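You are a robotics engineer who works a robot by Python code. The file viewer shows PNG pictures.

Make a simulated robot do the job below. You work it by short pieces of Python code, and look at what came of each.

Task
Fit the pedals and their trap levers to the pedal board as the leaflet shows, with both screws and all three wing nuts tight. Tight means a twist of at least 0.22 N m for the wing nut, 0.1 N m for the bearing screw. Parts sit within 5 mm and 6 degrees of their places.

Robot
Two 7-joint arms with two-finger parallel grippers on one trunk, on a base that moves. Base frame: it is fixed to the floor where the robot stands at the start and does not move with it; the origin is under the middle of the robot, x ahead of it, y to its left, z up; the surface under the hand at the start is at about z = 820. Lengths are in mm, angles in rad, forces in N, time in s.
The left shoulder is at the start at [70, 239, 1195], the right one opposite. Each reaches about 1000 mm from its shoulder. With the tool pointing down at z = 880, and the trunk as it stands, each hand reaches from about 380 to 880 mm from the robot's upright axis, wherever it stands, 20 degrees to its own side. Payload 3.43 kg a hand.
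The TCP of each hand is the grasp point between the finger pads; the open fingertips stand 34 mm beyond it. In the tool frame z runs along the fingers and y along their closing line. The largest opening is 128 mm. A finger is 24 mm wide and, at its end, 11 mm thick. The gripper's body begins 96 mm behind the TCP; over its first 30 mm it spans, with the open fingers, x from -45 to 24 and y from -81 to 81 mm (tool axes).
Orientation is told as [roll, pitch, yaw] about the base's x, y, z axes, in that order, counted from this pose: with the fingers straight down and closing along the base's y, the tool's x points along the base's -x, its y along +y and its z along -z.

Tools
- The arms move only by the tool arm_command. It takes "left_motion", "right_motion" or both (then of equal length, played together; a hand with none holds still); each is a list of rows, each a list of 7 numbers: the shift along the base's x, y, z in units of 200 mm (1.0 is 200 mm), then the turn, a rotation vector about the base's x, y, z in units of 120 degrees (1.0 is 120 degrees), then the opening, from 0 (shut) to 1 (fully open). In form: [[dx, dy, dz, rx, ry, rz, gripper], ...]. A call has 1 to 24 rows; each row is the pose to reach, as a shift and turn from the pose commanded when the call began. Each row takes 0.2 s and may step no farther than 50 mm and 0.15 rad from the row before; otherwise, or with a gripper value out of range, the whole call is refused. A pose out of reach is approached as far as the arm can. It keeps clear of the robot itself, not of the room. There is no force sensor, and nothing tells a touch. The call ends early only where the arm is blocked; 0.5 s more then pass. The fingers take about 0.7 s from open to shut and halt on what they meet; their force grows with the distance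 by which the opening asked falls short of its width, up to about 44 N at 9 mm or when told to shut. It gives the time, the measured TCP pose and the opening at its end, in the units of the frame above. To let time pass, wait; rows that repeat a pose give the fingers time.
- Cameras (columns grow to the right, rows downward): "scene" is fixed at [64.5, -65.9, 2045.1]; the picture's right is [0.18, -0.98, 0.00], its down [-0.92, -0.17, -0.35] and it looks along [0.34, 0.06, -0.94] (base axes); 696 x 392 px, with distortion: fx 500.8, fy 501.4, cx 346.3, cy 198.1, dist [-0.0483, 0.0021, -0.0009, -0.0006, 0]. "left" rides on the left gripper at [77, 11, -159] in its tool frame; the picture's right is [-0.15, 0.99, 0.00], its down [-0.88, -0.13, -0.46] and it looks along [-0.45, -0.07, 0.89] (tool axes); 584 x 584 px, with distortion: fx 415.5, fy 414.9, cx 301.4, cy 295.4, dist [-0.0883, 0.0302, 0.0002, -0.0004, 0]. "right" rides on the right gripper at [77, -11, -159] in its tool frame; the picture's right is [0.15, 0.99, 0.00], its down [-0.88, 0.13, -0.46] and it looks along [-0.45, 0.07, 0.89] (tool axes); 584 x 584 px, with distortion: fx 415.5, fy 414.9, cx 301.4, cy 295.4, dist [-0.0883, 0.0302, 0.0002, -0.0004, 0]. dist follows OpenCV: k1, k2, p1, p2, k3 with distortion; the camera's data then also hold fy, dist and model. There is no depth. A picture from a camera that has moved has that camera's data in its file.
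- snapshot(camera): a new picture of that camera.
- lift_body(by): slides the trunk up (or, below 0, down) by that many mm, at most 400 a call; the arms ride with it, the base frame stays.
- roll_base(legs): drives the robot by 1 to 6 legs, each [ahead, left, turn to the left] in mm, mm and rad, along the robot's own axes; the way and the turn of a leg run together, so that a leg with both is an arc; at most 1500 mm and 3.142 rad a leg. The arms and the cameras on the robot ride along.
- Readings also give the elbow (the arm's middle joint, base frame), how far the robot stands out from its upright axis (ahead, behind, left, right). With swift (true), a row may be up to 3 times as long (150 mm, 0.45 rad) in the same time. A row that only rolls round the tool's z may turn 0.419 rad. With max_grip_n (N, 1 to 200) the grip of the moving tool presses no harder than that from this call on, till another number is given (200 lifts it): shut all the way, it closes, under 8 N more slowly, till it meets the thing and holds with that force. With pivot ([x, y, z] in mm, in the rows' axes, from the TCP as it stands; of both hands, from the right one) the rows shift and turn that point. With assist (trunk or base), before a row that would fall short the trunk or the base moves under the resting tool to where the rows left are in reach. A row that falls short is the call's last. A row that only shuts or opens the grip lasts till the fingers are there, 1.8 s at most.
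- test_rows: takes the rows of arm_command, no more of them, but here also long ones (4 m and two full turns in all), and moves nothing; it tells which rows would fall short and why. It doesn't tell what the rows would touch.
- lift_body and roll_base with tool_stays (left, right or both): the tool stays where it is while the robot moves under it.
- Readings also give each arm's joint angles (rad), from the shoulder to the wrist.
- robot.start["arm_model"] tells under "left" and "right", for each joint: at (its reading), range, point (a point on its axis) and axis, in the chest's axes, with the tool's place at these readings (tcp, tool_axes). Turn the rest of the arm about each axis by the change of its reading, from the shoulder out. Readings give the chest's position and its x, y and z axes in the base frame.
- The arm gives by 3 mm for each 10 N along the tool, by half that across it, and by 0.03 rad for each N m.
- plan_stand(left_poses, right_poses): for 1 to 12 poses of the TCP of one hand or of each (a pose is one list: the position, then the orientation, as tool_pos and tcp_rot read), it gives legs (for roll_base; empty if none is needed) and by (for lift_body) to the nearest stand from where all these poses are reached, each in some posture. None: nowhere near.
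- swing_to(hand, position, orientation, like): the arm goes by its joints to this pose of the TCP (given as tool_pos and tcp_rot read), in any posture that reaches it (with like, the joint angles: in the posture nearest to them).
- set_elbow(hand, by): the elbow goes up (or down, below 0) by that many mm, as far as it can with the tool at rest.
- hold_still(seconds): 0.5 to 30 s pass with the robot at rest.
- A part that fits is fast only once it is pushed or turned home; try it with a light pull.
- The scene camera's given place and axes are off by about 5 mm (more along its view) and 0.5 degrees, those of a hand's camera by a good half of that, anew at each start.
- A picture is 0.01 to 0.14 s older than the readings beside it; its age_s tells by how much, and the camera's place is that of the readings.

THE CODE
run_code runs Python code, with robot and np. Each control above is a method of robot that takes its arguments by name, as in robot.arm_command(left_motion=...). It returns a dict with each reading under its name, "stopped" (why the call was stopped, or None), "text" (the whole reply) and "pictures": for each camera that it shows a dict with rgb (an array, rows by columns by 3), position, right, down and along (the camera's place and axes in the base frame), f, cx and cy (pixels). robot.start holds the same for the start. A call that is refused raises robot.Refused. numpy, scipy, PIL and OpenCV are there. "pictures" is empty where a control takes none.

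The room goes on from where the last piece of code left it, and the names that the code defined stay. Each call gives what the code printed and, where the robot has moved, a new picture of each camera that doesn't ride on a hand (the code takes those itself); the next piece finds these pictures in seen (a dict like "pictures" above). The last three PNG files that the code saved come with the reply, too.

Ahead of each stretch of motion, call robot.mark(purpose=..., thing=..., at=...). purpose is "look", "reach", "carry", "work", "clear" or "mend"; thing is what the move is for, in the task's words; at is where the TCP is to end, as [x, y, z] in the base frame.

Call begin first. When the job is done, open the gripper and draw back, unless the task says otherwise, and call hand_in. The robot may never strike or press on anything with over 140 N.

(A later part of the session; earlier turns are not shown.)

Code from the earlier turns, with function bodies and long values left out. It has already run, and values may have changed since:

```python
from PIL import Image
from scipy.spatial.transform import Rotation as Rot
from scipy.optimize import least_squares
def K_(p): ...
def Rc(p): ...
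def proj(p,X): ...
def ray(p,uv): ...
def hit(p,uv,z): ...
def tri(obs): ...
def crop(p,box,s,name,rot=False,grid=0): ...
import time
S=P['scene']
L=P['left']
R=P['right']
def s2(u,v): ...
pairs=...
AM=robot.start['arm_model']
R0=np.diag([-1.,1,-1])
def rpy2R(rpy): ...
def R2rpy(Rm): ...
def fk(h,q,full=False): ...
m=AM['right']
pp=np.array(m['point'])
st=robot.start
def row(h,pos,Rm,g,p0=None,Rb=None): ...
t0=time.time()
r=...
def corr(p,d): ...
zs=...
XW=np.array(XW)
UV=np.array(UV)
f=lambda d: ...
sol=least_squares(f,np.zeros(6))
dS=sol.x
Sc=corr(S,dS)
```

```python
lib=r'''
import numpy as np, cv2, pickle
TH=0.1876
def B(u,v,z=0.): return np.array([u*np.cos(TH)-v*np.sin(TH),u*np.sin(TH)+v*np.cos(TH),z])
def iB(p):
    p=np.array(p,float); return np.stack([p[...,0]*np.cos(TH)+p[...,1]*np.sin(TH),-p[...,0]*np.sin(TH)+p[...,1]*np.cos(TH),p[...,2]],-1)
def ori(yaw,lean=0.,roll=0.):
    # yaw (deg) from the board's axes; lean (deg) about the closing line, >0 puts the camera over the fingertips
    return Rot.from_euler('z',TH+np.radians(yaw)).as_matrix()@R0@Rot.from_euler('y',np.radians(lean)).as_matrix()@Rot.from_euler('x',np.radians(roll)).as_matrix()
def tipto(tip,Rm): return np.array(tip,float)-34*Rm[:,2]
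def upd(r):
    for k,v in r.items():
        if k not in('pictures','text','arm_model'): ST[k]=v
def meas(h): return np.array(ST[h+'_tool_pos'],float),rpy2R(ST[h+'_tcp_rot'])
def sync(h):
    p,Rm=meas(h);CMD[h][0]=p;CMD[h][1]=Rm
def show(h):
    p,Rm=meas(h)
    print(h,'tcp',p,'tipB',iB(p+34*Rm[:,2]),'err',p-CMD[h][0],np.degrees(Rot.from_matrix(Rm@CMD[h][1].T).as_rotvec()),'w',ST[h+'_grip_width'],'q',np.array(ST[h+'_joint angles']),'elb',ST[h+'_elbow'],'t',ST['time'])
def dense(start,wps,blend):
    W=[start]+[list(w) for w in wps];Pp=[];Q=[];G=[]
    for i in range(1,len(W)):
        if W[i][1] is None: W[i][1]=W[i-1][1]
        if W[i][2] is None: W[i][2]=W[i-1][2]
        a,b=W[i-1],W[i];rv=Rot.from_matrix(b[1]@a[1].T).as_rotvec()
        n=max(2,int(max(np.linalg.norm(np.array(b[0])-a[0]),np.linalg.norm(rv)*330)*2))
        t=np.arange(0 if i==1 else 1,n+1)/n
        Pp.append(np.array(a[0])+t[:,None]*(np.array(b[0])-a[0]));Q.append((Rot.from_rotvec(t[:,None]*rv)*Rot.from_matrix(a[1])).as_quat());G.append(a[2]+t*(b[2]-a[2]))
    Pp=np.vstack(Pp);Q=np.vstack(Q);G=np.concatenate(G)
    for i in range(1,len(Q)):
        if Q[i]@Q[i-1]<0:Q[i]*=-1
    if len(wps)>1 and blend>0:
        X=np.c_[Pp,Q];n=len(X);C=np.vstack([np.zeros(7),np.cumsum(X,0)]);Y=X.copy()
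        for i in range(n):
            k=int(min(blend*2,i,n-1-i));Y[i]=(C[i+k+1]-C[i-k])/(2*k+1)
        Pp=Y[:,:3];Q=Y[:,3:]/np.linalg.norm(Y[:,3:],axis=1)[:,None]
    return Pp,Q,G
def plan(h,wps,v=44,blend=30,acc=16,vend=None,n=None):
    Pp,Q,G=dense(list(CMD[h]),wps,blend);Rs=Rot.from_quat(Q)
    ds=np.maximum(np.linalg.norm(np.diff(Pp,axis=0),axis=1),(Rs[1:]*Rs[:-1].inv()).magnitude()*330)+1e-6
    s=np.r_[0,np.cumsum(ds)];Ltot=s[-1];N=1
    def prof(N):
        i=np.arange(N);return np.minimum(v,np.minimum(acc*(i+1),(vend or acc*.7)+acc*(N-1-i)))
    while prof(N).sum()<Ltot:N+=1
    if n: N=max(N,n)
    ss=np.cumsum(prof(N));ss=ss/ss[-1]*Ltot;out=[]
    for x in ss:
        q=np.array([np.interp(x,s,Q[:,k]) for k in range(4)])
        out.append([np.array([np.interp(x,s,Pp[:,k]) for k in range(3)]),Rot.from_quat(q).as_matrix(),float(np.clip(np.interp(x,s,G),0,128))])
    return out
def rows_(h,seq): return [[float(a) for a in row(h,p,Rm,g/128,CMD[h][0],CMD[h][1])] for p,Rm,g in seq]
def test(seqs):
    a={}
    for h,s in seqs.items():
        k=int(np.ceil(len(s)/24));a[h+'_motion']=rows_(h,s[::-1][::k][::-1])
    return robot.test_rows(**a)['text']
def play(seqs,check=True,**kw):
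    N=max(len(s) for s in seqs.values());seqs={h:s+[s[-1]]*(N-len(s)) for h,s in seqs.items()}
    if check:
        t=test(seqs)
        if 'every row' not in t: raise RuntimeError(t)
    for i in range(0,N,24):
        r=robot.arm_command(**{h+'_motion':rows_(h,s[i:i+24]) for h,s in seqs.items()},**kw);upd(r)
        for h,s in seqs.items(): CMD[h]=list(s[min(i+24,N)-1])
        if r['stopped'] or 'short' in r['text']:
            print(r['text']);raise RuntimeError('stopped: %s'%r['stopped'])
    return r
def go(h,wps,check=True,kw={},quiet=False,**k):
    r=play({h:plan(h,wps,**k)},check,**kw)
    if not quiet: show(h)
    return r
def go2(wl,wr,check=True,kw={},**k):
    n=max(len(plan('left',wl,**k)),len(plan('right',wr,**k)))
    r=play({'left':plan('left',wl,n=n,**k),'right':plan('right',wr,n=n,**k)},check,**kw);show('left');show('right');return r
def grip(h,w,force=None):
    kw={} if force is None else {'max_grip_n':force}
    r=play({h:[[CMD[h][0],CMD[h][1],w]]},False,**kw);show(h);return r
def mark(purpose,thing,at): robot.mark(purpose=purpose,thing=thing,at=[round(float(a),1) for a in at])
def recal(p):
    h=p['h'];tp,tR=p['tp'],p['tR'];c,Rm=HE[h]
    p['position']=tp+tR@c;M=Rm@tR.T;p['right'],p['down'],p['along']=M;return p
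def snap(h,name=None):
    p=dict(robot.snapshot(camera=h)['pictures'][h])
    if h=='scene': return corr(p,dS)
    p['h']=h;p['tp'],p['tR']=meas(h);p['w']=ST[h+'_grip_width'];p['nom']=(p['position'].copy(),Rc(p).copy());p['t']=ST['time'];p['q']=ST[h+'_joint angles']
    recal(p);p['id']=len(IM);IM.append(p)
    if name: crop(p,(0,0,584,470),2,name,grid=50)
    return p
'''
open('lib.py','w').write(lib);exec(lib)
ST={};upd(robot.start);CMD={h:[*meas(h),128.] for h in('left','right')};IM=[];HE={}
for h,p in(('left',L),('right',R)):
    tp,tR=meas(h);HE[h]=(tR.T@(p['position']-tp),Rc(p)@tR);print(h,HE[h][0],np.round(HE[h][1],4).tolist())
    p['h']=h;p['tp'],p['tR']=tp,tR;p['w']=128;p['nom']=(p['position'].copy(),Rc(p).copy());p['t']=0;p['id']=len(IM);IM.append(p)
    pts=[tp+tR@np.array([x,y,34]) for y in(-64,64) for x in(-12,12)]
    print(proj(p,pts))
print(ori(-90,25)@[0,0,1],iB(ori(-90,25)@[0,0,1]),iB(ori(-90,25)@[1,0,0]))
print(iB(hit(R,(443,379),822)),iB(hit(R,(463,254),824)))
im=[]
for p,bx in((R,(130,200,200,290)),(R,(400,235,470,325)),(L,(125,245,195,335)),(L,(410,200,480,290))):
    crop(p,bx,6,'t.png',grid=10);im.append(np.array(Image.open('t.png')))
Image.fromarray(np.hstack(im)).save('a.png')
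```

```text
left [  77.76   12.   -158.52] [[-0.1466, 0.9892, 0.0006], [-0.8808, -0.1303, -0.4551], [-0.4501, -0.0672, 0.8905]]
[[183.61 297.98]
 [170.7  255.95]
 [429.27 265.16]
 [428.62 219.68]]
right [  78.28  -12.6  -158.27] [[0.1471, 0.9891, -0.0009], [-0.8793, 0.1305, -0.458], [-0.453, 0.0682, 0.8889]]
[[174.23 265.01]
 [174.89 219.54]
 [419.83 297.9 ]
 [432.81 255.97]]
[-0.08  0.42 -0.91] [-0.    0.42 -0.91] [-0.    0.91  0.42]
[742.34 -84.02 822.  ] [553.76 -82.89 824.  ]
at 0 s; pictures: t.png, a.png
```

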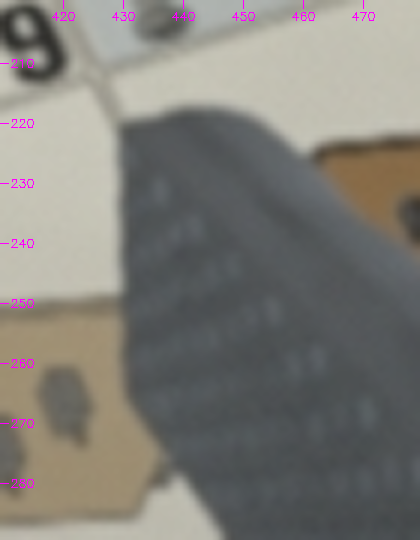

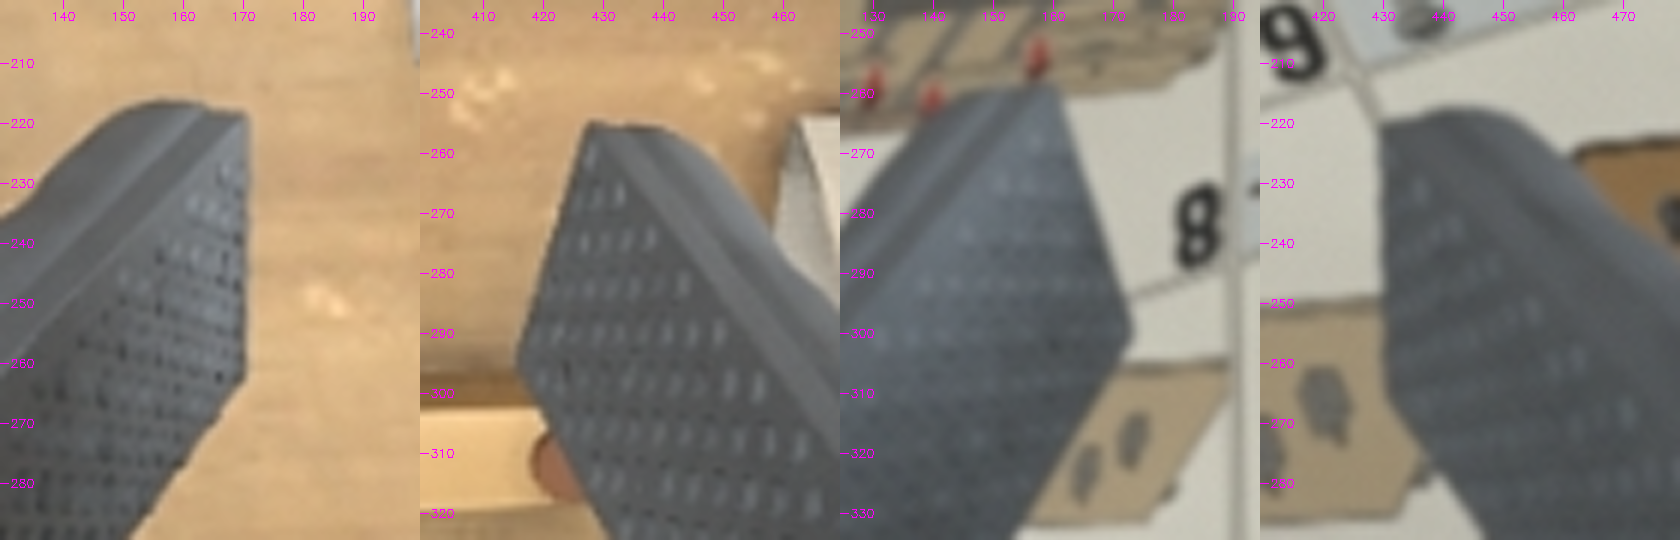

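```python
def nomHE(h):
    s=1 if h=='left' else -1
    al=np.array([-0.451,-0.0675*s,0.890]);al/=np.linalg.norm(al);rt=np.array([-0.147*s,0.989,0]);rt-=al*(rt@al);rt/=np.linalg.norm(rt)
    return np.array([77.,11.*s,-159]),np.array([rt,np.cross(al,rt),al])
def HEof(h,d):
    c,M=nomHE(h);return c+M.T@d[:3],Rot.from_rotvec(d[3:6]).as_matrix()@M
def camT(h,he):
    q=dict(L);q['position']=he[0];q['right'],q['down'],q['along']=he[1];return q
FO={'right':[(170.3,262.5),(170.8,218.5),(415.5,294.5),(427.5,255)],'left':[(173.3,300),(160.5,259),(430.5,265),(430,220)]}
def f(x):
    r=[]
    for i,h in enumerate(('left','right')):
        d=x[6*i:6*i+6];pts=[[a*x[12],y,34] for y in(-64,64) for a in(-1,1)]
        r+=list(((proj(camT(h,HEof(h,d)),pts)-FO[h])/.5).ravel())+list(d[:3]/[3,3,6])+list(d[3:]/.005)
    return np.r_[r,(x[12]-12)/.5]
sol=least_squares(f,np.r_[np.zeros(12),12]);print(sol.x*np.r_[1,1,1,57,57,57,1,1,1,57,57,57,1],sol.fun)
HE={'left':HEof('left',sol.x[:6]),'right':HEof('right',sol.x[6:12])};print(HE['left'][0],HE['right'][0])
recal(L);recal(R)
print('hole2',tri([(L,s2(250,179)),(R,s2(1145,391))]),tri([(L,s2(85,252)),(R,s2(968,394))]),tri([(L,s2(50,424)),(R,s2(757,498))]))
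g3=iB(hit(R,s2(814,758),834));print(g3)
Rg=ori(-90,25)
tip=B(g3[0],g3[1]+5,827)
hov=tipto(tip+B(0,-12,55),Rg)
wps=[[B(660,-290,1040),ori(-70,20),80],[hov,Rg,60]]
seq=plan('right',wps);print(len(seq),test({'right':seq}))
print(test({'right':seq+[[tipto(tip,Rg),Rg,60]]}))
```

```text
[ 2.72 -2.45  9.35 -0.06 -0.11 -0.13  0.66 -0.03 -0.77 -0.02 -0.07 -0.08 11.39] [ 0.73  0.42 -0.44 -0.72  0.07  0.32 -0.24 -0.06  0.91 -0.82  1.56 -0.2  -0.38 -0.46  0.01 -0.97 -0.09  0.82  0.06  0.38  0.06 -0.25  0.22 -0.01 -0.13 -0.06
 -0.24 -0.27 -1.22]
[  74.54   13.38 -149.56] [  77.47  -10.4  -159.67]
hole2 (array([465.92, 100.8 , 864.49]), [0.63, 0.63]) (array([483.12,   7.64, 864.04]), [0.54, 0.54]) (array([569.33, -77.54, 823.66]), [0.67, 0.67])
[ 730.09 -136.57  834.  ]
15 every row is in reach
every row is in reach
at 0 s; pictures: scene
```

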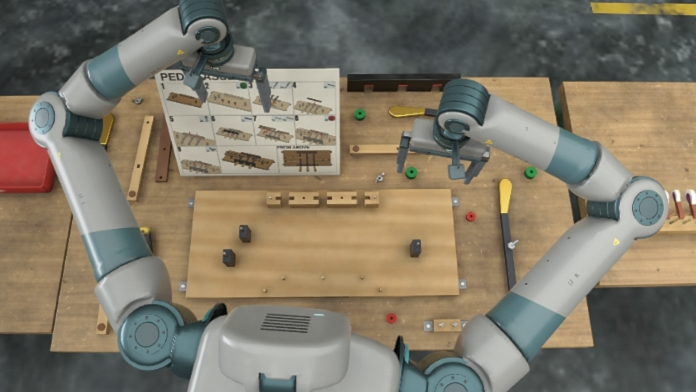

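```python
mark('reach','green felt',tipto(tip,Rg))
r=go('right',wps);print(r['text'])
p=snap('right','a.png');print(p['tR'].T@(p['nom'][0]-p['tp']),p['nom'][1]@p['tR'])
```

```text
right tcp [745.6 -20.3 913.6] tipB [ 728.64 -144.73  882.74] err [-1.13 -1.3   0.79] [-0.22  0.12  0.03] w 59.7 q [ 1.45  0.27 -1.5   1.01 -1.32  1.32 -1.07] elb [490.2, -323.6, 1146.0] t 4.6
time: 4.6
left_tool_pos: [567.0, 254.2, 1144.0]
left_tcp_rot: [-0.002, 0.001, 0.0]
left_grip_width: 128.0
left_joint angles: [1.648, 0.752, -1.15, 1.82, -1.388, 2.011, -2.021]
left_elbow: [401.9, 511.1, 1231.9]
right_tool_pos: [745.6, -20.3, 913.6]
right_tcp_rot: [-0.003, 0.433, -1.384]
right_grip_width: 59.7
right_joint angles: [1.449, 0.271, -1.499, 1.014, -1.316, 1.318, -1.07]
right_elbow: [490.2, -323.6, 1146.0]
right joints allow a turn about the tool's z of: [4.189, -1.92]
trunk travel left (down, up): [-675.0, 265.0]
robot x, y, heading: [-2.3, -1.2, 0.001]
stands out: [825.0, 299.0, 594.0, 399.0]
chest position: [5.6, -0.5, 1194.3]
chest axes: [[1.0, 0.0, -0.0048], [0.0, 1.0, -0.0007], [0.0048, 0.0007, 1.0]]
[  75.54  -12.25 -157.84] [[ 0.14  0.99 -0.  ]
 [-0.88  0.13 -0.46]
 [-0.45  0.07  0.89]]
at 5 s; pictures: scene, a.png
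```

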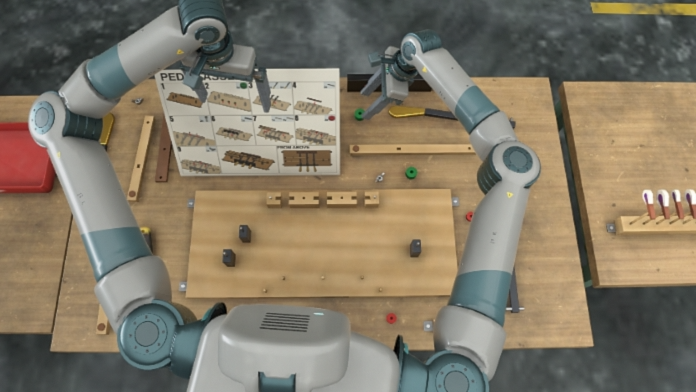

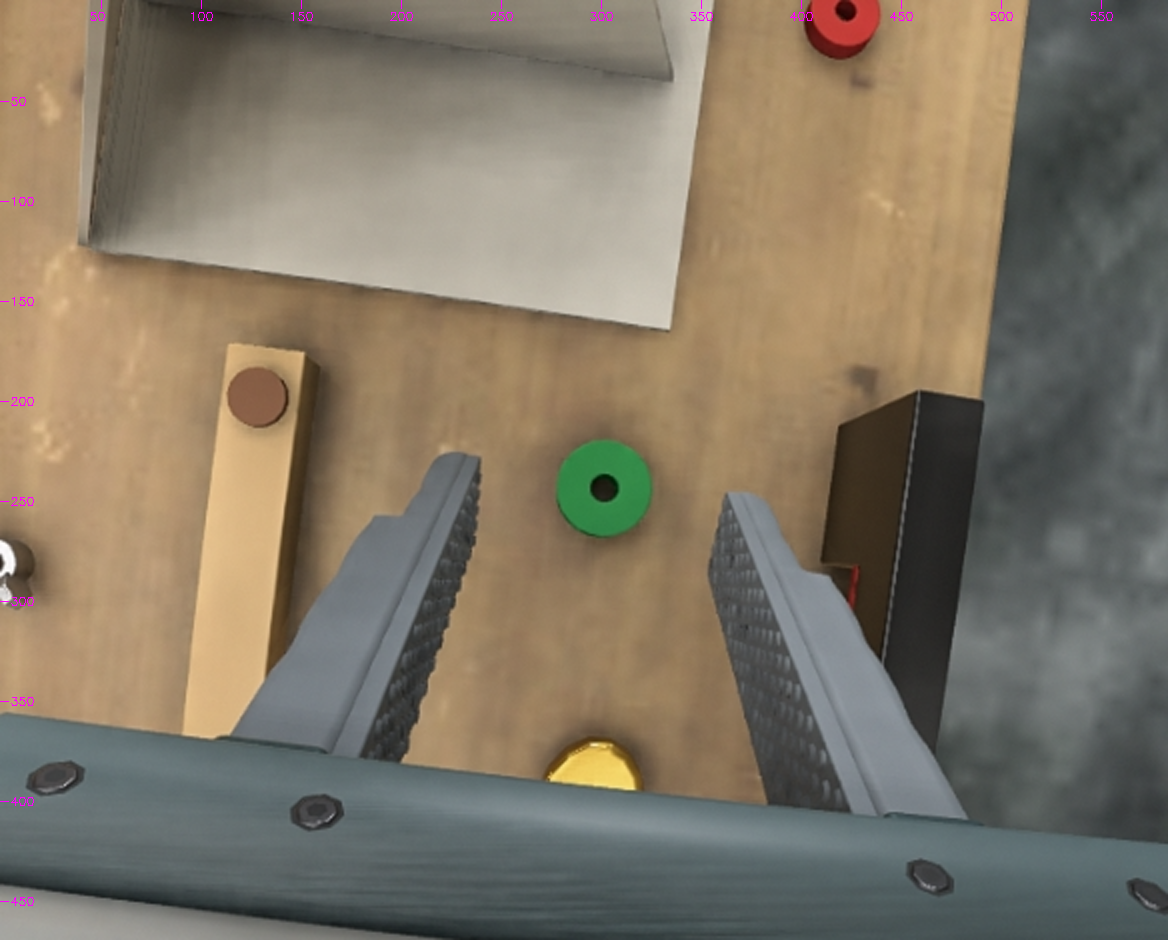

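```python
np.set_printoptions(precision=4)
pl=snap('left');print(pl['nom'],L['nom'],pl['tp'],L['tp'])
for i in range(3):
    r=robot.snapshot(camera='right');print(r['pictures']['right']['position'],r['pictures']['right']['along'],r.keys())
np.set_printoptions(precision=2)
print(iB(tri([(R,s2(814,758)),(p,s2(604,487))])[0]),tri([(R,s2(814,758)),(p,s2(604,487))])[1])
print(iB(hit(p,s2(604,487),834)), iB(hit(p,s2(845,10),830)))
print(tri([(R,(443,379.5)),(p,s2(670,330))]),tri([(R,(463,254)),(p,s2(79,243)),(L,s2(212,381))]),tri([(R,s2(757,498)),(p,s2(-5,560))]))
```

```text
(array([ 490.3,  264.2, 1303.1]), array([[ 0.1473,  0.9891, -0.0007],
       [ 0.8809, -0.1309,  0.4549],
       [ 0.4498, -0.0676, -0.8906]])) (array([ 489.6,  263.9, 1302.3]), array([[ 0.1466,  0.9892, -0.0007],
       [ 0.8813, -0.1303,  0.4542],
       [ 0.4492, -0.0672, -0.8909]])) [ 567.   254.2 1144. ] [ 567.2  251.9 1143.7]
[ 733.6  -20.2 1088.6] [ 0.07   -0.0239 -0.9972] dict_keys(['stopped', 'text', 'taken', 'pictures'])
[ 733.6  -20.2 1088.6] [ 0.07   -0.0239 -0.9972] dict_keys(['stopped', 'text', 'taken', 'pictures'])
[ 733.6  -20.2 1088.6] [ 0.07   -0.0239 -0.9972] dict_keys(['stopped', 'text', 'taken', 'pictures'])
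[ 732.3  -134.06  830.85] [1.61, 1.61]
[ 731.74 -132.78  834.  ] [789.04  33.13 830.  ]
(array([748.9 ,  62.57, 817.81]), [1.29, 1.29]) (array([560.98,  27.67, 821.81]), [1.64, 1.59, 1.65]) (array([567.43, -77.01, 825.87]), [1.11, 1.11])
at 5 s; pictures: none, as the robot has not moved
```

```python
lib2=r'''
def camtcp(h,nom):
    c,M=nomHE(h);tR=nom[1].T@M;tR=Rot.from_matrix(tR).as_matrix();return nom[0]-tR@c,tR
LOG=[]
def snap(h,name=None,free=True):
    p=dict(robot.snapshot(camera=h)['pictures'][h])
    if h=='scene': return corr(p,dS)
    p['h']=h;p['w']=ST[h+'_grip_width'];p['nom']=(p['position'].copy(),Rc(p).copy());p['t']=ST['time'];p['q']=ST[h+'_joint angles']
    a,aR=meas(h);b,bR=camtcp(h,p['nom']);p['raw']=(a,aR,b,bR,CMD[h][0].copy(),CMD[h][1].copy())
    p['tR']=Rot.from_matrix([aR,bR]).mean().as_matrix()
    if free:
        p['tp']=(a+b+CMD[h][0])/3;CMD[h][0]=p['tp'].copy()
    else: p['tp']=(a+b)/2
    recal(p);p['id']=len(IM);IM.append(p)
    if name: crop(p,(0,0,584,470),2,name,grid=50)
    return p
def ortho(p,z,ur,vr,res=.5):
    us=np.arange(ur[1],ur[0],-res);vs=np.arange(vr[1],vr[0],-res);V,U=np.meshgrid(vs,us)
    X=np.stack([U*np.cos(TH)-V*np.sin(TH),U*np.sin(TH)+V*np.cos(TH),np.full_like(U,z)],-1).reshape(-1,3)
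    Y=(X-p['position'])@Rc(p).T;x=Y[:,0]/Y[:,2];y=Y[:,1]/Y[:,2];r2=x*x+y*y;k1,k2,p1,p2,_=p['dist'];f=1+k1*r2+k2*r2*r2
    mu=p['f']*(x*f+2*p1*x*y+p2*(r2+2*x*x))+p['cx'];mv=p['fy']*(y*f+p1*(r2+2*y*y)+2*p2*x*y)+p['cy']
    bad=(Y[:,2]<1)|(r2>1.6);mu[bad]=-99
    return cv2.remap(p['rgb'],mu.reshape(U.shape).astype('f4'),mv.reshape(U.shape).astype('f4'),cv2.INTER_CUBIC)
def oview(p,z,ur,vr,res=.25,name=None,step=10,marks=()):
    im=ortho(p,z,ur,vr,res).copy();H,W=im.shape[:2]
    for u in np.arange(np.ceil(ur[0]/step)*step,ur[1],step):
        y=int(round((ur[1]-u)/res));cv2.line(im,(0,y),(8,y),(255,0,255),1);cv2.line(im,(W-8,y),(W,y),(255,0,255),1);cv2.putText(im,'%d'%u,(10,y+4),0,.4,(255,0,255),1)
        for v in np.arange(np.ceil(vr[0]/step)*step,vr[1],step):
            x=int(round((vr[1]-v)/res))
            if 0<=x<W and 0<=y<H: im[y,x]=(255,0,255)
    for v in np.arange(np.ceil(vr[0]/step)*step,vr[1],step):
        x=int(round((vr[1]-v)/res));cv2.line(im,(x,0),(x,8),(255,0,255),1);cv2.line(im,(x,H-8),(x,H),(255,0,255),1);cv2.putText(im,'%d'%v,(x-14,20),0,.4,(255,0,255),1)
    for m in marks:
        c=(int(round((vr[1]-m[1])/res)),int(round((ur[1]-m[0])/res)));cv2.drawMarker(im,c,(0,255,255),cv2.MARKER_CROSS,9,1)
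        if len(m)>2: cv2.circle(im,c,int(round(m[2]/res)),(0,255,255),1)
    if name: Image.fromarray(im).save(name)
    return im
def save(name,*ims):
    H=max(i.shape[0] for i in ims);Image.fromarray(np.hstack([np.pad(i,((0,H-i.shape[0]),(0,4),(0,0))) for i in ims])).save(name)
'''
open('lib2.py','w').write(lib2);exec(lib2)
for q in IM:
    a,aR=q['tp'],q['tR'];b,bR=camtcp(q['h'],q['nom']);print(q['h'],a-b,np.degrees(Rot.from_matrix(aR@bR.T).as_rotvec()))
    q['tp']=(a+b)/2;q['tR']=Rot.from_matrix([aR,bR]).mean().as_matrix();recal(q)
save('a.png',oview(R,820,(500,850),(-260,60),.6,step=50),oview(p,820,(500,850),(-260,60),.6,step=50),oview(L,820,(500,850),(-260,60),.6,step=50))
```

```text
left [ 0.92 -1.05  0.56] [-0.   -0.06 -0.04]
right [0.93 1.48 0.55] [-0.04  0.13  0.  ]
right [1.14 1.18 1.67] [ 0.03 -0.02  0.16]
left [-0.09  1.02  0.  ] [-0.11 -0.02  0.  ]
at 5 s; pictures: a.png
```

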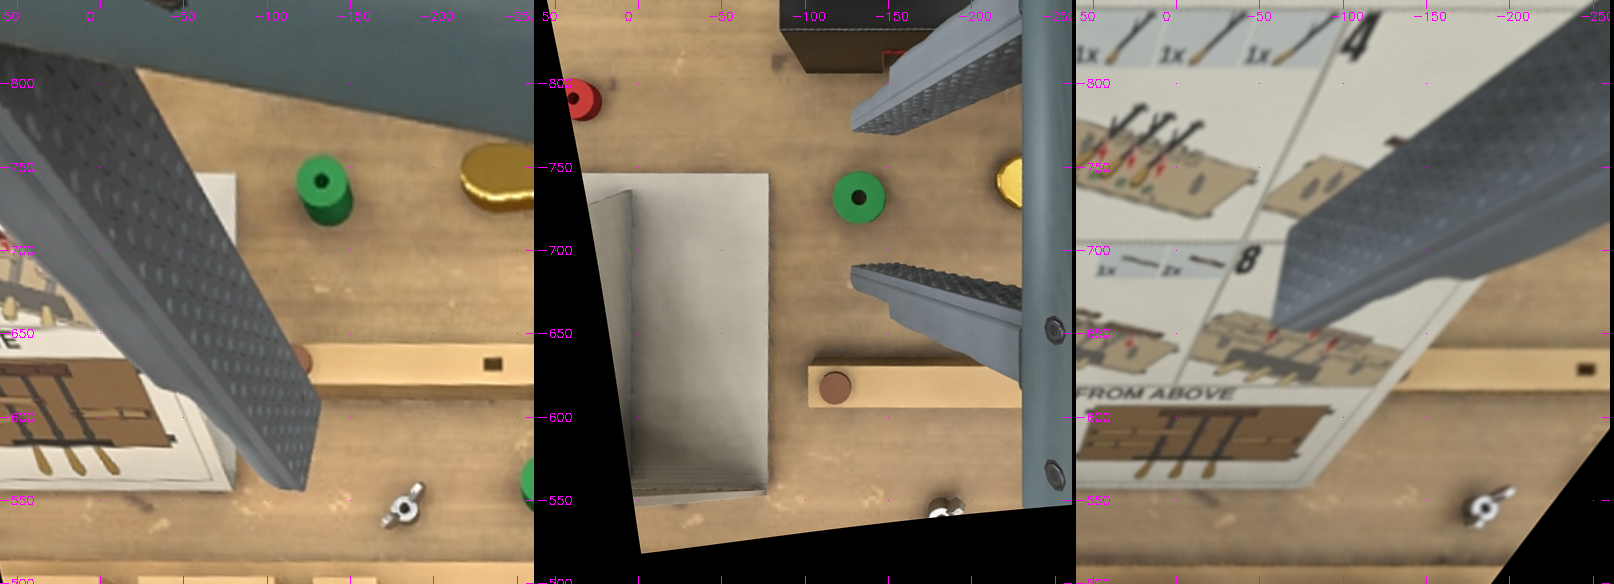

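```python
p=snap('right')
g3=iB(hit(p,s2(604,487),834));print(g3)
tip=B(g3[0],g3[1]+5,828)
go('right',[[tipto(tip+B(0,0,20),Rg),Rg,50],[tipto(tip,Rg),Rg,46]],v=30)
grip('right',0,20)
p=snap('right','a.png',free=False)
for yaw in(0,-30,-60,-90):
    for v in (56,-39,-135):
        Rp=ori(yaw,25);s=[[CMD['right'][0]+B(0,-50,100),Rg,0],[tipto(B(279,v,900),Rp),Rp,0],[tipto(B(279,v,842),Rp),Rp,0]]
        print(yaw,v,test({'right':s})[:200])
```

```text
[ 731.72 -132.83  834.  ]
right tcp [745.4  -2.7 861.9] tipB [ 731.63 -127.5   831.  ] err [-0.    0.54  3.09] [-0.42  0.29 -0.05] w 45.4 q [ 1.38  0.22 -1.51  0.95 -1.34  1.26 -1.1 ] elb [489.9, -301.3, 1118.2] t 6.2
right tcp [745.9  -2.5 861.5] tipB [ 732.16 -127.42  830.58] err [0.5  0.74 2.69] [-0.48  0.28 -0.05] w 27.1 q [ 1.38  0.21 -1.51  0.94 -1.35  1.26 -1.11] elb [486.3, -298.3, 1115.5] t 7.6
0 56 every row is in reach
0 -39 every row is in reach
0 -135 every row is in reach
-30 56 every row is in reach
-30 -39 every row is in reach
-30 -135 every row is in reach
-60 56 every row is in reach
-60 -39 every row is in reach
-60 -135 every row is in reach
-90 56 every row is in reach
-90 -39 right hand would fall short: row 2, 3 (row 2: joint 4 at its end (1 is at the shoulder); short by 45.0 mm and 0.0 rad; the last pose is in reach with the trunk moved by 50.0 mm; with assist the robot 
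-90 -135 right hand would fall short: row 2, 3 (row 2: joint 4 at its end (1 is at the shoulder); short by 55.0 mm and 0.0 rad; the last pose is in reach with the trunk moved by 100.0 mm; with assist the robot
at 8 s; pictures: scene, a.png
```

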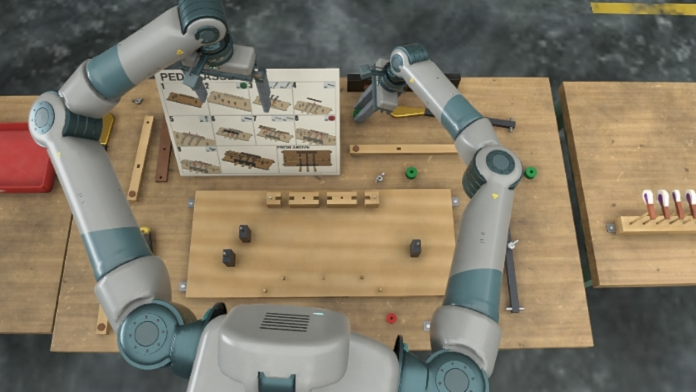

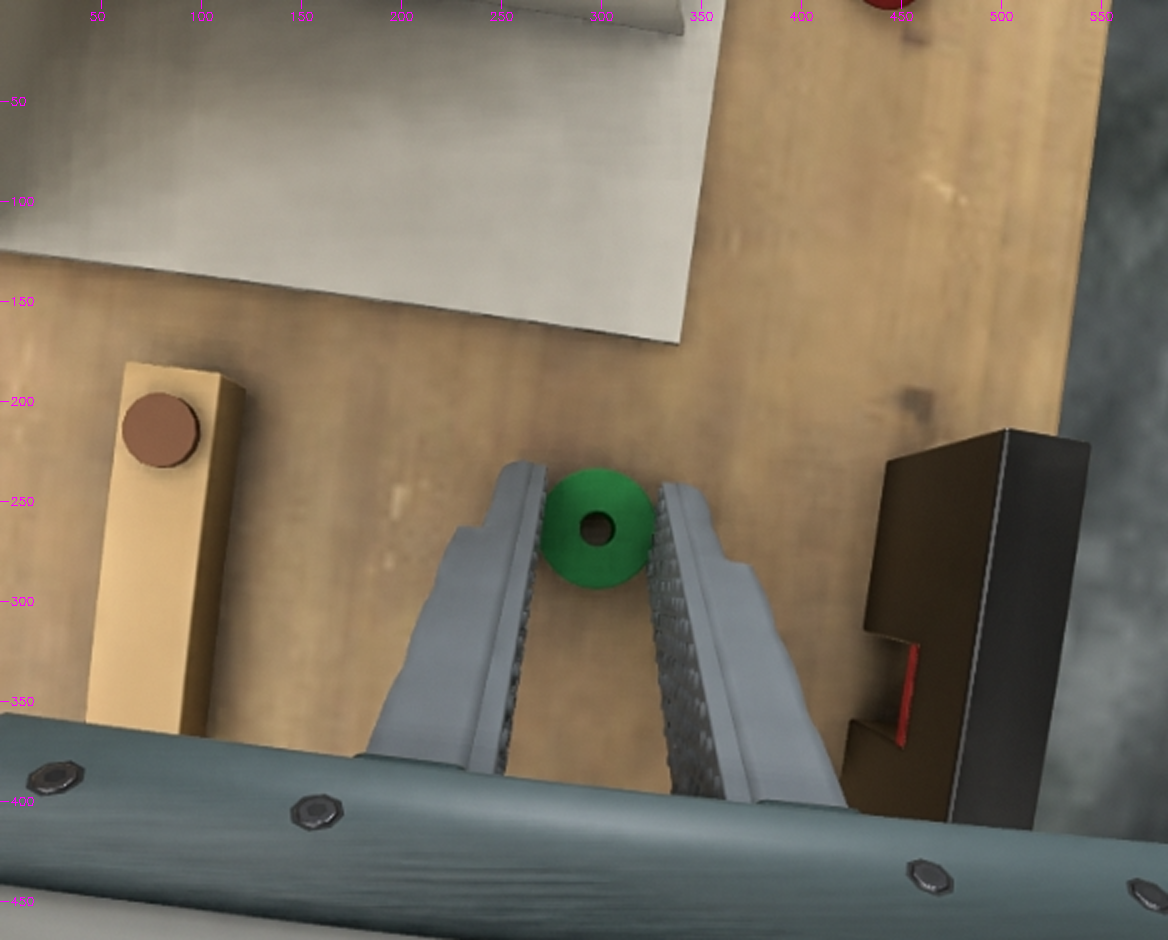

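```python
def errs(p):
    a,aR,b,bR,c,cR=p['raw'];print('read-cmd',iB(a-c),'cam-cmd',iB(b-c),'rot',iB(np.degrees(Rot.from_matrix(p['tR']@cR.T).as_rotvec())))
errs(IM[-2]);errs(IM[-1]);pg=p
Rp=ori(-30,25)
mark('carry','green felt',tipto(B(279,56,842),Rp))
t0=CMD['right'][0]
wps=[[t0+B(0,-25,70),Rg,0],[B(560,-200,980),ori(-70,25),0],[tipto(B(330,-20,920),Rp),Rp,0],[tipto(B(304,44,878),Rp),Rp,0]]
go('right',wps)
p=snap('right','a.png');errs(p)
```

```text
read-cmd [-1.36 -1.06  0.79] cam-cmd [-2.69 -2.01 -0.88] rot [-0.2   0.17 -0.06]
read-cmd [0.62 0.63 2.69] cam-cmd [-1.04  1.68  0.7 ] rot [-0.42  0.36 -0.05]
right tcp [302.8  95.8 911.9] tipB [302.9   44.79 881.08] err [-1.23  0.61  3.09] [-0.01 -0.02  0.17] w 27.1 q [ 1.39  0.13 -1.6   2.09 -1.43  1.33 -0.88] elb [492.2, -260.9, 1119.4] t 11.3
read-cmd [-1.09  0.83  3.09] cam-cmd [-1.41 -0.38  0.74] rot [-0.   -0.01  0.05]
at 11 s; pictures: scene, a.png
```

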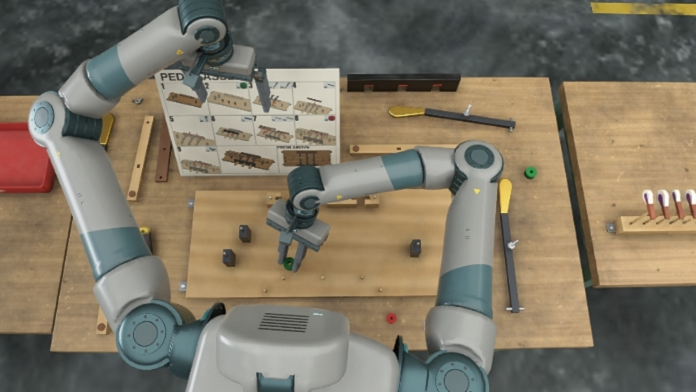

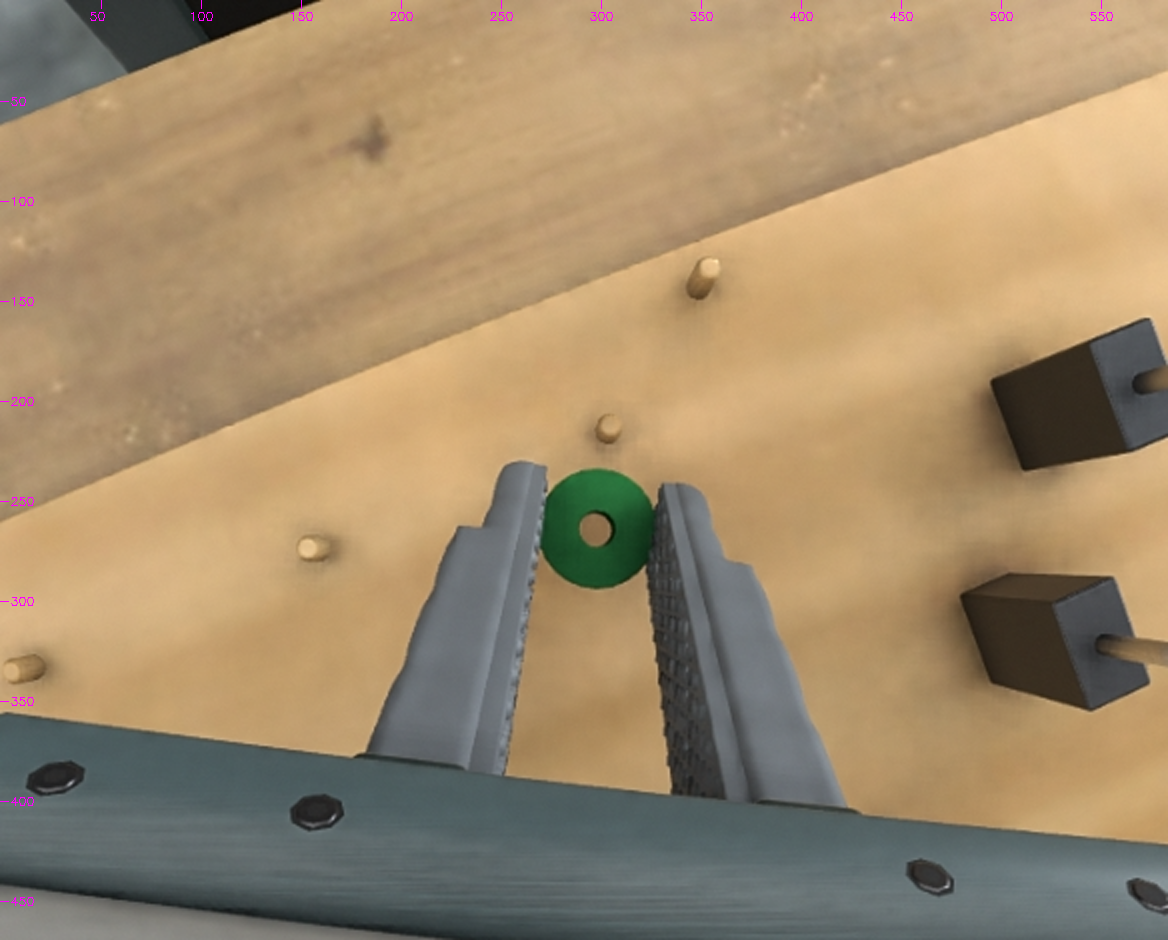

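```python
def zoom(p,cs,r=20,s=10,name='a.png',marks=()):
    ims=[]
    for c in cs:
        x0=int(np.clip(round(c[0])-r,0,p['rgb'].shape[1]-2*r));y0=int(np.clip(round(c[1])-r,0,p['rgb'].shape[0]-2*r))
        im=cv2.resize(p['rgb'][y0:y0+2*r,x0:x0+2*r],None,fx=s,fy=s,interpolation=cv2.INTER_CUBIC);g=10 if r<45 else 20
        for x in range((x0//g+1)*g,x0+2*r,g):
            X=int((x-x0+.5)*s);cv2.line(im,(X,0),(X,8),(255,0,255),1);cv2.putText(im,str(x),(X-12,20),0,.4,(255,0,255),1)
            for y in range((y0//g+1)*g,y0+2*r,g): cv2.circle(im,(X,int((y-y0+.5)*s)),1,(255,0,255),-1)
        for y in range((y0//g+1)*g,y0+2*r,g):
            Y=int((y-y0+.5)*s);cv2.line(im,(0,Y),(8,Y),(255,0,255),1);cv2.putText(im,str(y),(10,Y+4),0,.4,(255,0,255),1)
        for m in marks:
            m=np.array(m,float)
            if m.ndim==1: cv2.drawMarker(im,(int((m[0]-x0+.5)*s),int((m[1]-y0+.5)*s)),(0,255,255),cv2.MARKER_CROSS,11,1)
            else: cv2.polylines(im,[np.round((m-[x0,y0]+.5)*s).astype('i4')],True,(0,255,255),1)
        ims.append(im)
    if name: save(name,*ims)
    return ims
def circ(c,r,n=40):
    a=np.arange(n)*2*np.pi/n;return np.array(c)+r*np.c_[np.cos(a),np.sin(a),0*a]
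def fitcirc(p,c,r,z,pol=0,rng=1.2,chan=None,ang=None):
    # refine a level circle (base frame centre c, radius r) at height z on the picture's edges
    c=np.array([c[0],c[1],z],float);img=p['rgb'].astype('f4');img=img if chan is None else chan(img)[...,None]
    for it in range(3):
        a=np.arange(48)*2*np.pi/48 if ang is None else np.radians(np.linspace(ang[0],ang[1],36))+TH
        t=np.linspace(-rng,rng,25);E=np.c_[np.cos(a),np.sin(a),0*a]
        uv=proj(p,(c+(r+t)[None,:,None]*E[:,None,:]).reshape(-1,3)).reshape(len(a),25,2).astype('f4')
        sm=cv2.remap(img,uv[...,0],uv[...,1],cv2.INTER_CUBIC).reshape(len(a),25,-1);g=sm[:,4:]-sm[:,:-4]
        g=np.linalg.norm(g,axis=2) if pol==0 else pol*g.sum(2)
        k=g.argmax(1);w=g.max(1).clip(1e-3);pts=c[:2]+(r+t[2:-2][k])[:,None]*E[:,:2];w=np.minimum(w/np.median(w),1)
        so=least_squares(lambda x:w*(np.linalg.norm(pts-x[:2],axis=1)-x[2]),[c[0],c[1],r],loss='cauchy',f_scale=.15);c[:2]=so.x[:2];r=so.x[2]
    return c,r,float(np.median(np.abs(so.fun)))
zf=p['tp'][2]+34*p['tR'][2,2]+(834-829.7)
c1=fitcirc(p,hit(p,s2(597,528),zf),14.7,zf);c2=fitcirc(p,c1[0],4.3,zf);c3=fitcirc(p,hit(p,s2(608,428),846),3.7,846)
print(zf,c1,c2,c3,iB(c1[0]),iB(c3[0]),iB(p['position']))
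zoom(p,[s2(597,528),s2(608,428),s2(313,548),s2(703,278)],marks=[proj(p,circ(*c2[:2])),proj(p,circ(*c3[:2]))])
```

```text
883.5732158361631 (array([292.55,  98.98, 883.57]), np.float64(14.722696990728515), 0.05171258840502978) (array([292.72,  98.37, 883.57]), np.float64(3.9591989685623337), 0.07211622696227243) (array([264.11, 110.1 , 846.  ]), np.float64(4.04122158740334), 0.11769145548612459) [305.88  42.69 883.57] [280.01  58.91 846.  ] [ 308.01   29.32 1087.55]
at 11 s; pictures: a.png
```

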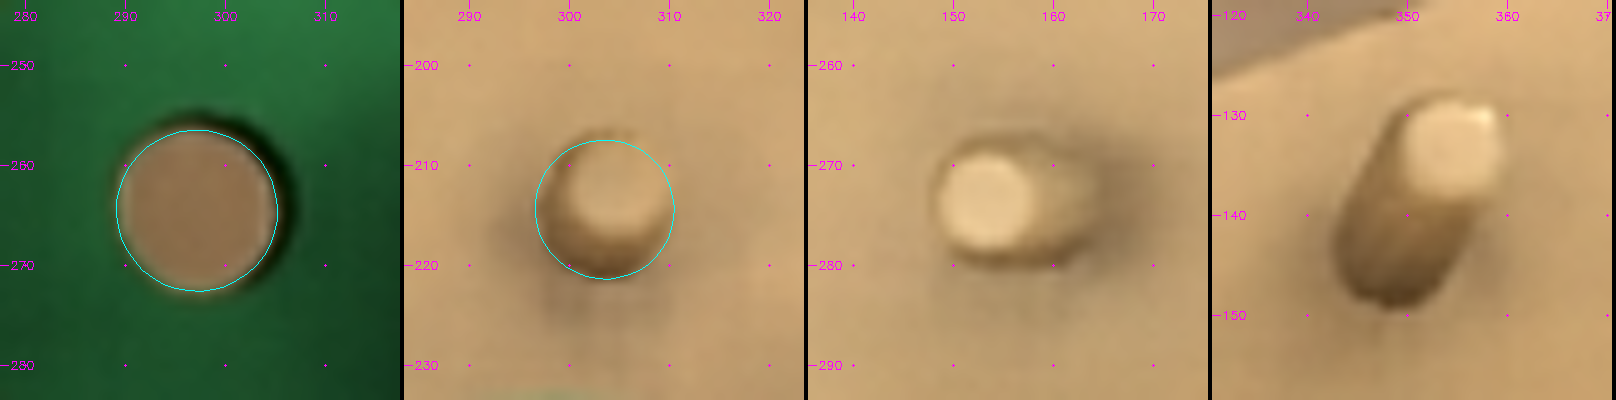

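```python
pa=p
peg=hit(p,(304.5,212.3),846);fc=c1[0].copy();print(iB(peg))
d=np.r_[peg[:2]-fc[:2],(852+14)-zf]
t0=CMD['right'][0].copy()
go('right',[[t0+d*[1,1,.5],Rp,0],[t0+d,Rp,0]],v=25,blend=8)
p=snap('right','a.png');errs(p)
zoom(p,[s2(597,528)],name='b.png',r=40)
```

```text
[279.08  59.89 846.  ]
right tcp [272.9 108.1 892.9] tipB [275.85  62.51 862.08] err [-0.75  1.01  0.38] [ 0.09 -0.05  0.12] w 27.1 q [ 1.37  0.07 -1.65  2.13 -1.48  1.28 -0.79] elb [491.0, -235.8, 1105.4] t 12.3
read-cmd [-0.55  1.13  0.38] cam-cmd [-1.42  0.45  0.13] rot [ 0.05 -0.    0.06]
at 12 s; pictures: scene, a.png, b.png
```

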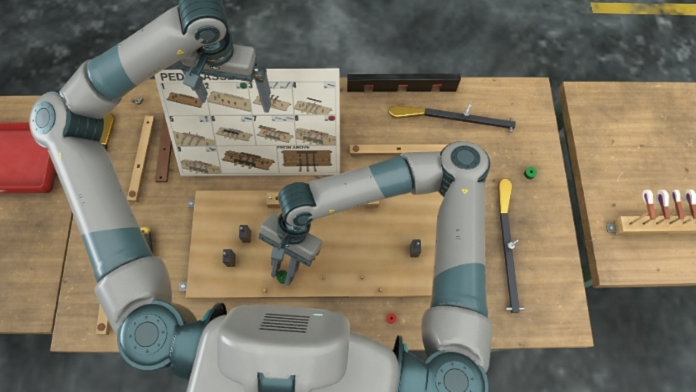

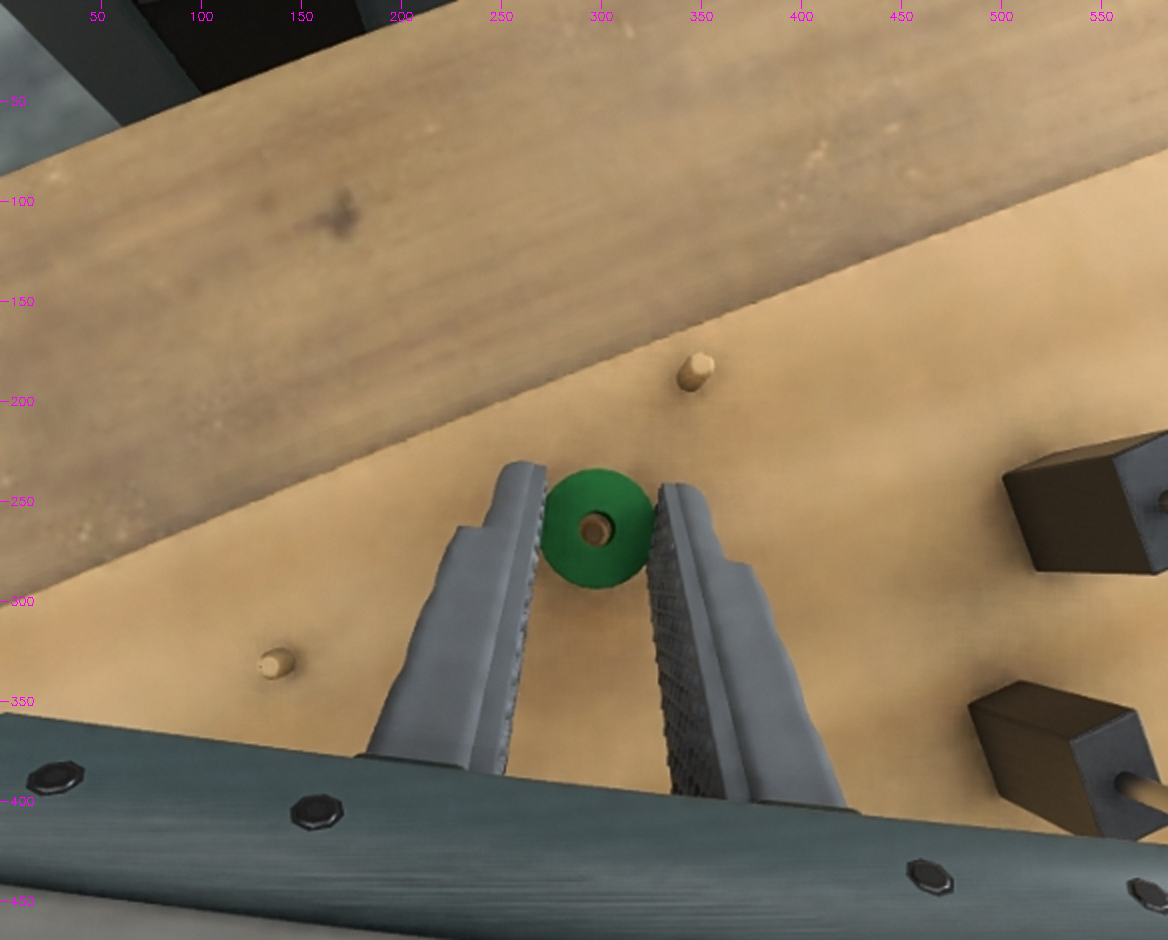

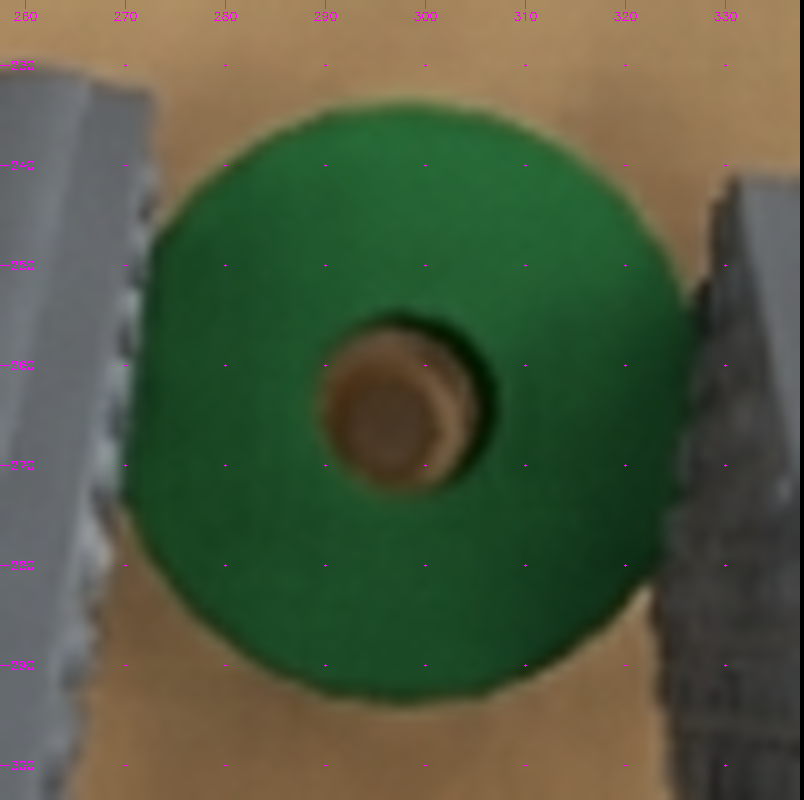

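```python
def gray(p): return cv2.cvtColor(p['rgb'],cv2.COLOR_RGB2GRAY).astype('f4')
def track(p1,p2,uv,z,r=9,sr=10):
    # match a patch of p1 (assumed level at height z) in p2
    X=iB(hit(p1,uv,z));d=np.linalg.norm(B(*X)-p1['position']);res=d/415/2
    a=ortho(p1,z,(X[0]-2*r*res,X[0]+2*r*res+1e-6),(X[1]-2*r*res,X[1]+2*r*res+1e-6),res)
    R2=2*(r+sr)*res;b=ortho(p2,z,(X[0]-R2,X[0]+R2+1e-6),(X[1]-R2,X[1]+R2+1e-6),res)
    m=cv2.matchTemplate(cv2.cvtColor(b,cv2.COLOR_RGB2GRAY),cv2.cvtColor(a,cv2.COLOR_RGB2GRAY),cv2.TM_CCOEFF_NORMED)
    i,j=np.unravel_index(m.argmax(),m.shape);di=dj=0
    if 0<i<m.shape[0]-1: di=.5*(m[i-1,j]-m[i+1,j])/(m[i-1,j]-2*m[i,j]+m[i+1,j])
    if 0<j<m.shape[1]-1: dj=.5*(m[i,j-1]-m[i,j+1])/(m[i,j-1]-2*m[i,j]+m[i,j+1])
    return proj(p2,B(X[0]-(i+di-2*sr)*res,X[1]-(j+dj-2*sr)*res,z))[0],float(m.max())
def relpose(p1,p2,uvs,z):
    M=[(uv,)+track(p1,p2,uv,z) for uv in uvs];M=[m for m in M if m[2]>.7]
    X=np.array([hit(p1,m[0],z) for m in M]);U=np.array([m[1] for m in M])
    so=least_squares(lambda d:np.r_[((proj(corr(p2,d),X)-U)/.25).ravel(),d[:3]/1.2,d[3:]/.002],np.zeros(6),loss='soft_l1')
    print('relpose',len(M),so.x[:3],so.x[3:]*57.3,np.abs(so.fun[:-6]).mean()*.25);return corr(p2,so.x)
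tp_=[s2(*a) for a in[(372,140),(815,88),(888,62),(905,104),(457,61),(105,103),(20,241),(130,433),(58,386),(790,130),(255,333)]]
p2=relpose(pa,p,tp_,820)
for nm,uv,z in[('peg2top',(153,273.5),846),('fp top',(354.5,133.5),856)]:
    u2,sc=track(pa,p2,uv,z,r=6);print(nm,sc,iB(tri([(pa,uv),(p2,u2)])[0]))
print('peg1',iB(tri([(pa,(304.5,212.3)),(p2,(296.2,265.8))])[0]))
for a,b in[((991,381),(1003,477)),((1024,470),(1037,571)),((961,595),(968,706)),((1091,344),(1114,457)),((1054,604),(1071,741))]: print(iB(tri([(pa,s2(*a)),(p2,s2(*b))])[0]))
```

```text
relpose 9 [ 0.42 -0.63  0.02] [ 0.03 -0.01  0.  ] 0.08802338466925619
peg2top 0.8341077566146851 [278.91 -33.87 848.17]
fp top 0.9226232171058655 [248.92 102.46 853.78]
peg1 [279.09  59.8  846.33]
[309.03 176.93 840.51]
[338.97 177.7  839.  ]
[367.06 142.4  841.27]
[309.68 180.69 884.21]
[367.8  143.72 887.92]
at 12 s; pictures: none, as the robot has not moved
```

```python
ZB=838
fT=pa['tR'].T@(c1[0]-pa['tp']);print(fT)
fc=p['tp']+p['tR']@fT;peg=hit(p,(296.2,265.8),847);d=peg-fc;print(iB(d),fc)
t0=CMD['right'][0].copy();dz=(ZB+14-2.5)-fc[2]
go('right',[[t0+[d[0],d[1],-4],Rp,0],[t0+[d[0],d[1],dz],Rp,0]],v=8,blend=2)
p=snap('right',free=False);errs(p);z1=zoom(p,[s2(597,528)],name=None,r=40)
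mark('clear','green felt',CMD['right'][0]+[0,0,40])
grip('right',48)
p=snap('right','a.png',free=False);errs(p);save('b.png',*z1,*zoom(p,[s2(597,528)],name=None,r=40))
```

```text
[-0.97  0.09 28.81]
[  0.29  -0.16 -19.18] [262.26 111.31 866.18]
right tcp [273.3 107.9 877.6] tipB [276.21  62.24 846.78] err [0.08 0.52 1.59] [ 0.09 -0.05  0.12] w 27.1 q [ 1.35  0.08 -1.67  2.12 -1.51  1.28 -0.81] elb [486.6, -243.5, 1099.8] t 13.3
read-cmd [0.18 0.5  1.59] cam-cmd [ 0.1  -1.04  1.56] rot [ 0.06 -0.08  0.05]
right tcp [273.7 107.4 874.9] tipB [276.43  61.61 844.1 ] err [ 0.48  0.02 -1.11] [-0.09  0.07  0.05] w 48.5 q [ 1.35  0.08 -1.67  2.11 -1.51  1.28 -0.81] elb [489.6, -241.2, 1096.0] t 13.8
read-cmd [ 0.48 -0.07 -1.11] cam-cmd [ 0.88  0.24 -0.97] rot [-0.07  0.06 -0.03]
at 14 s; pictures: scene, a.png, b.png
```

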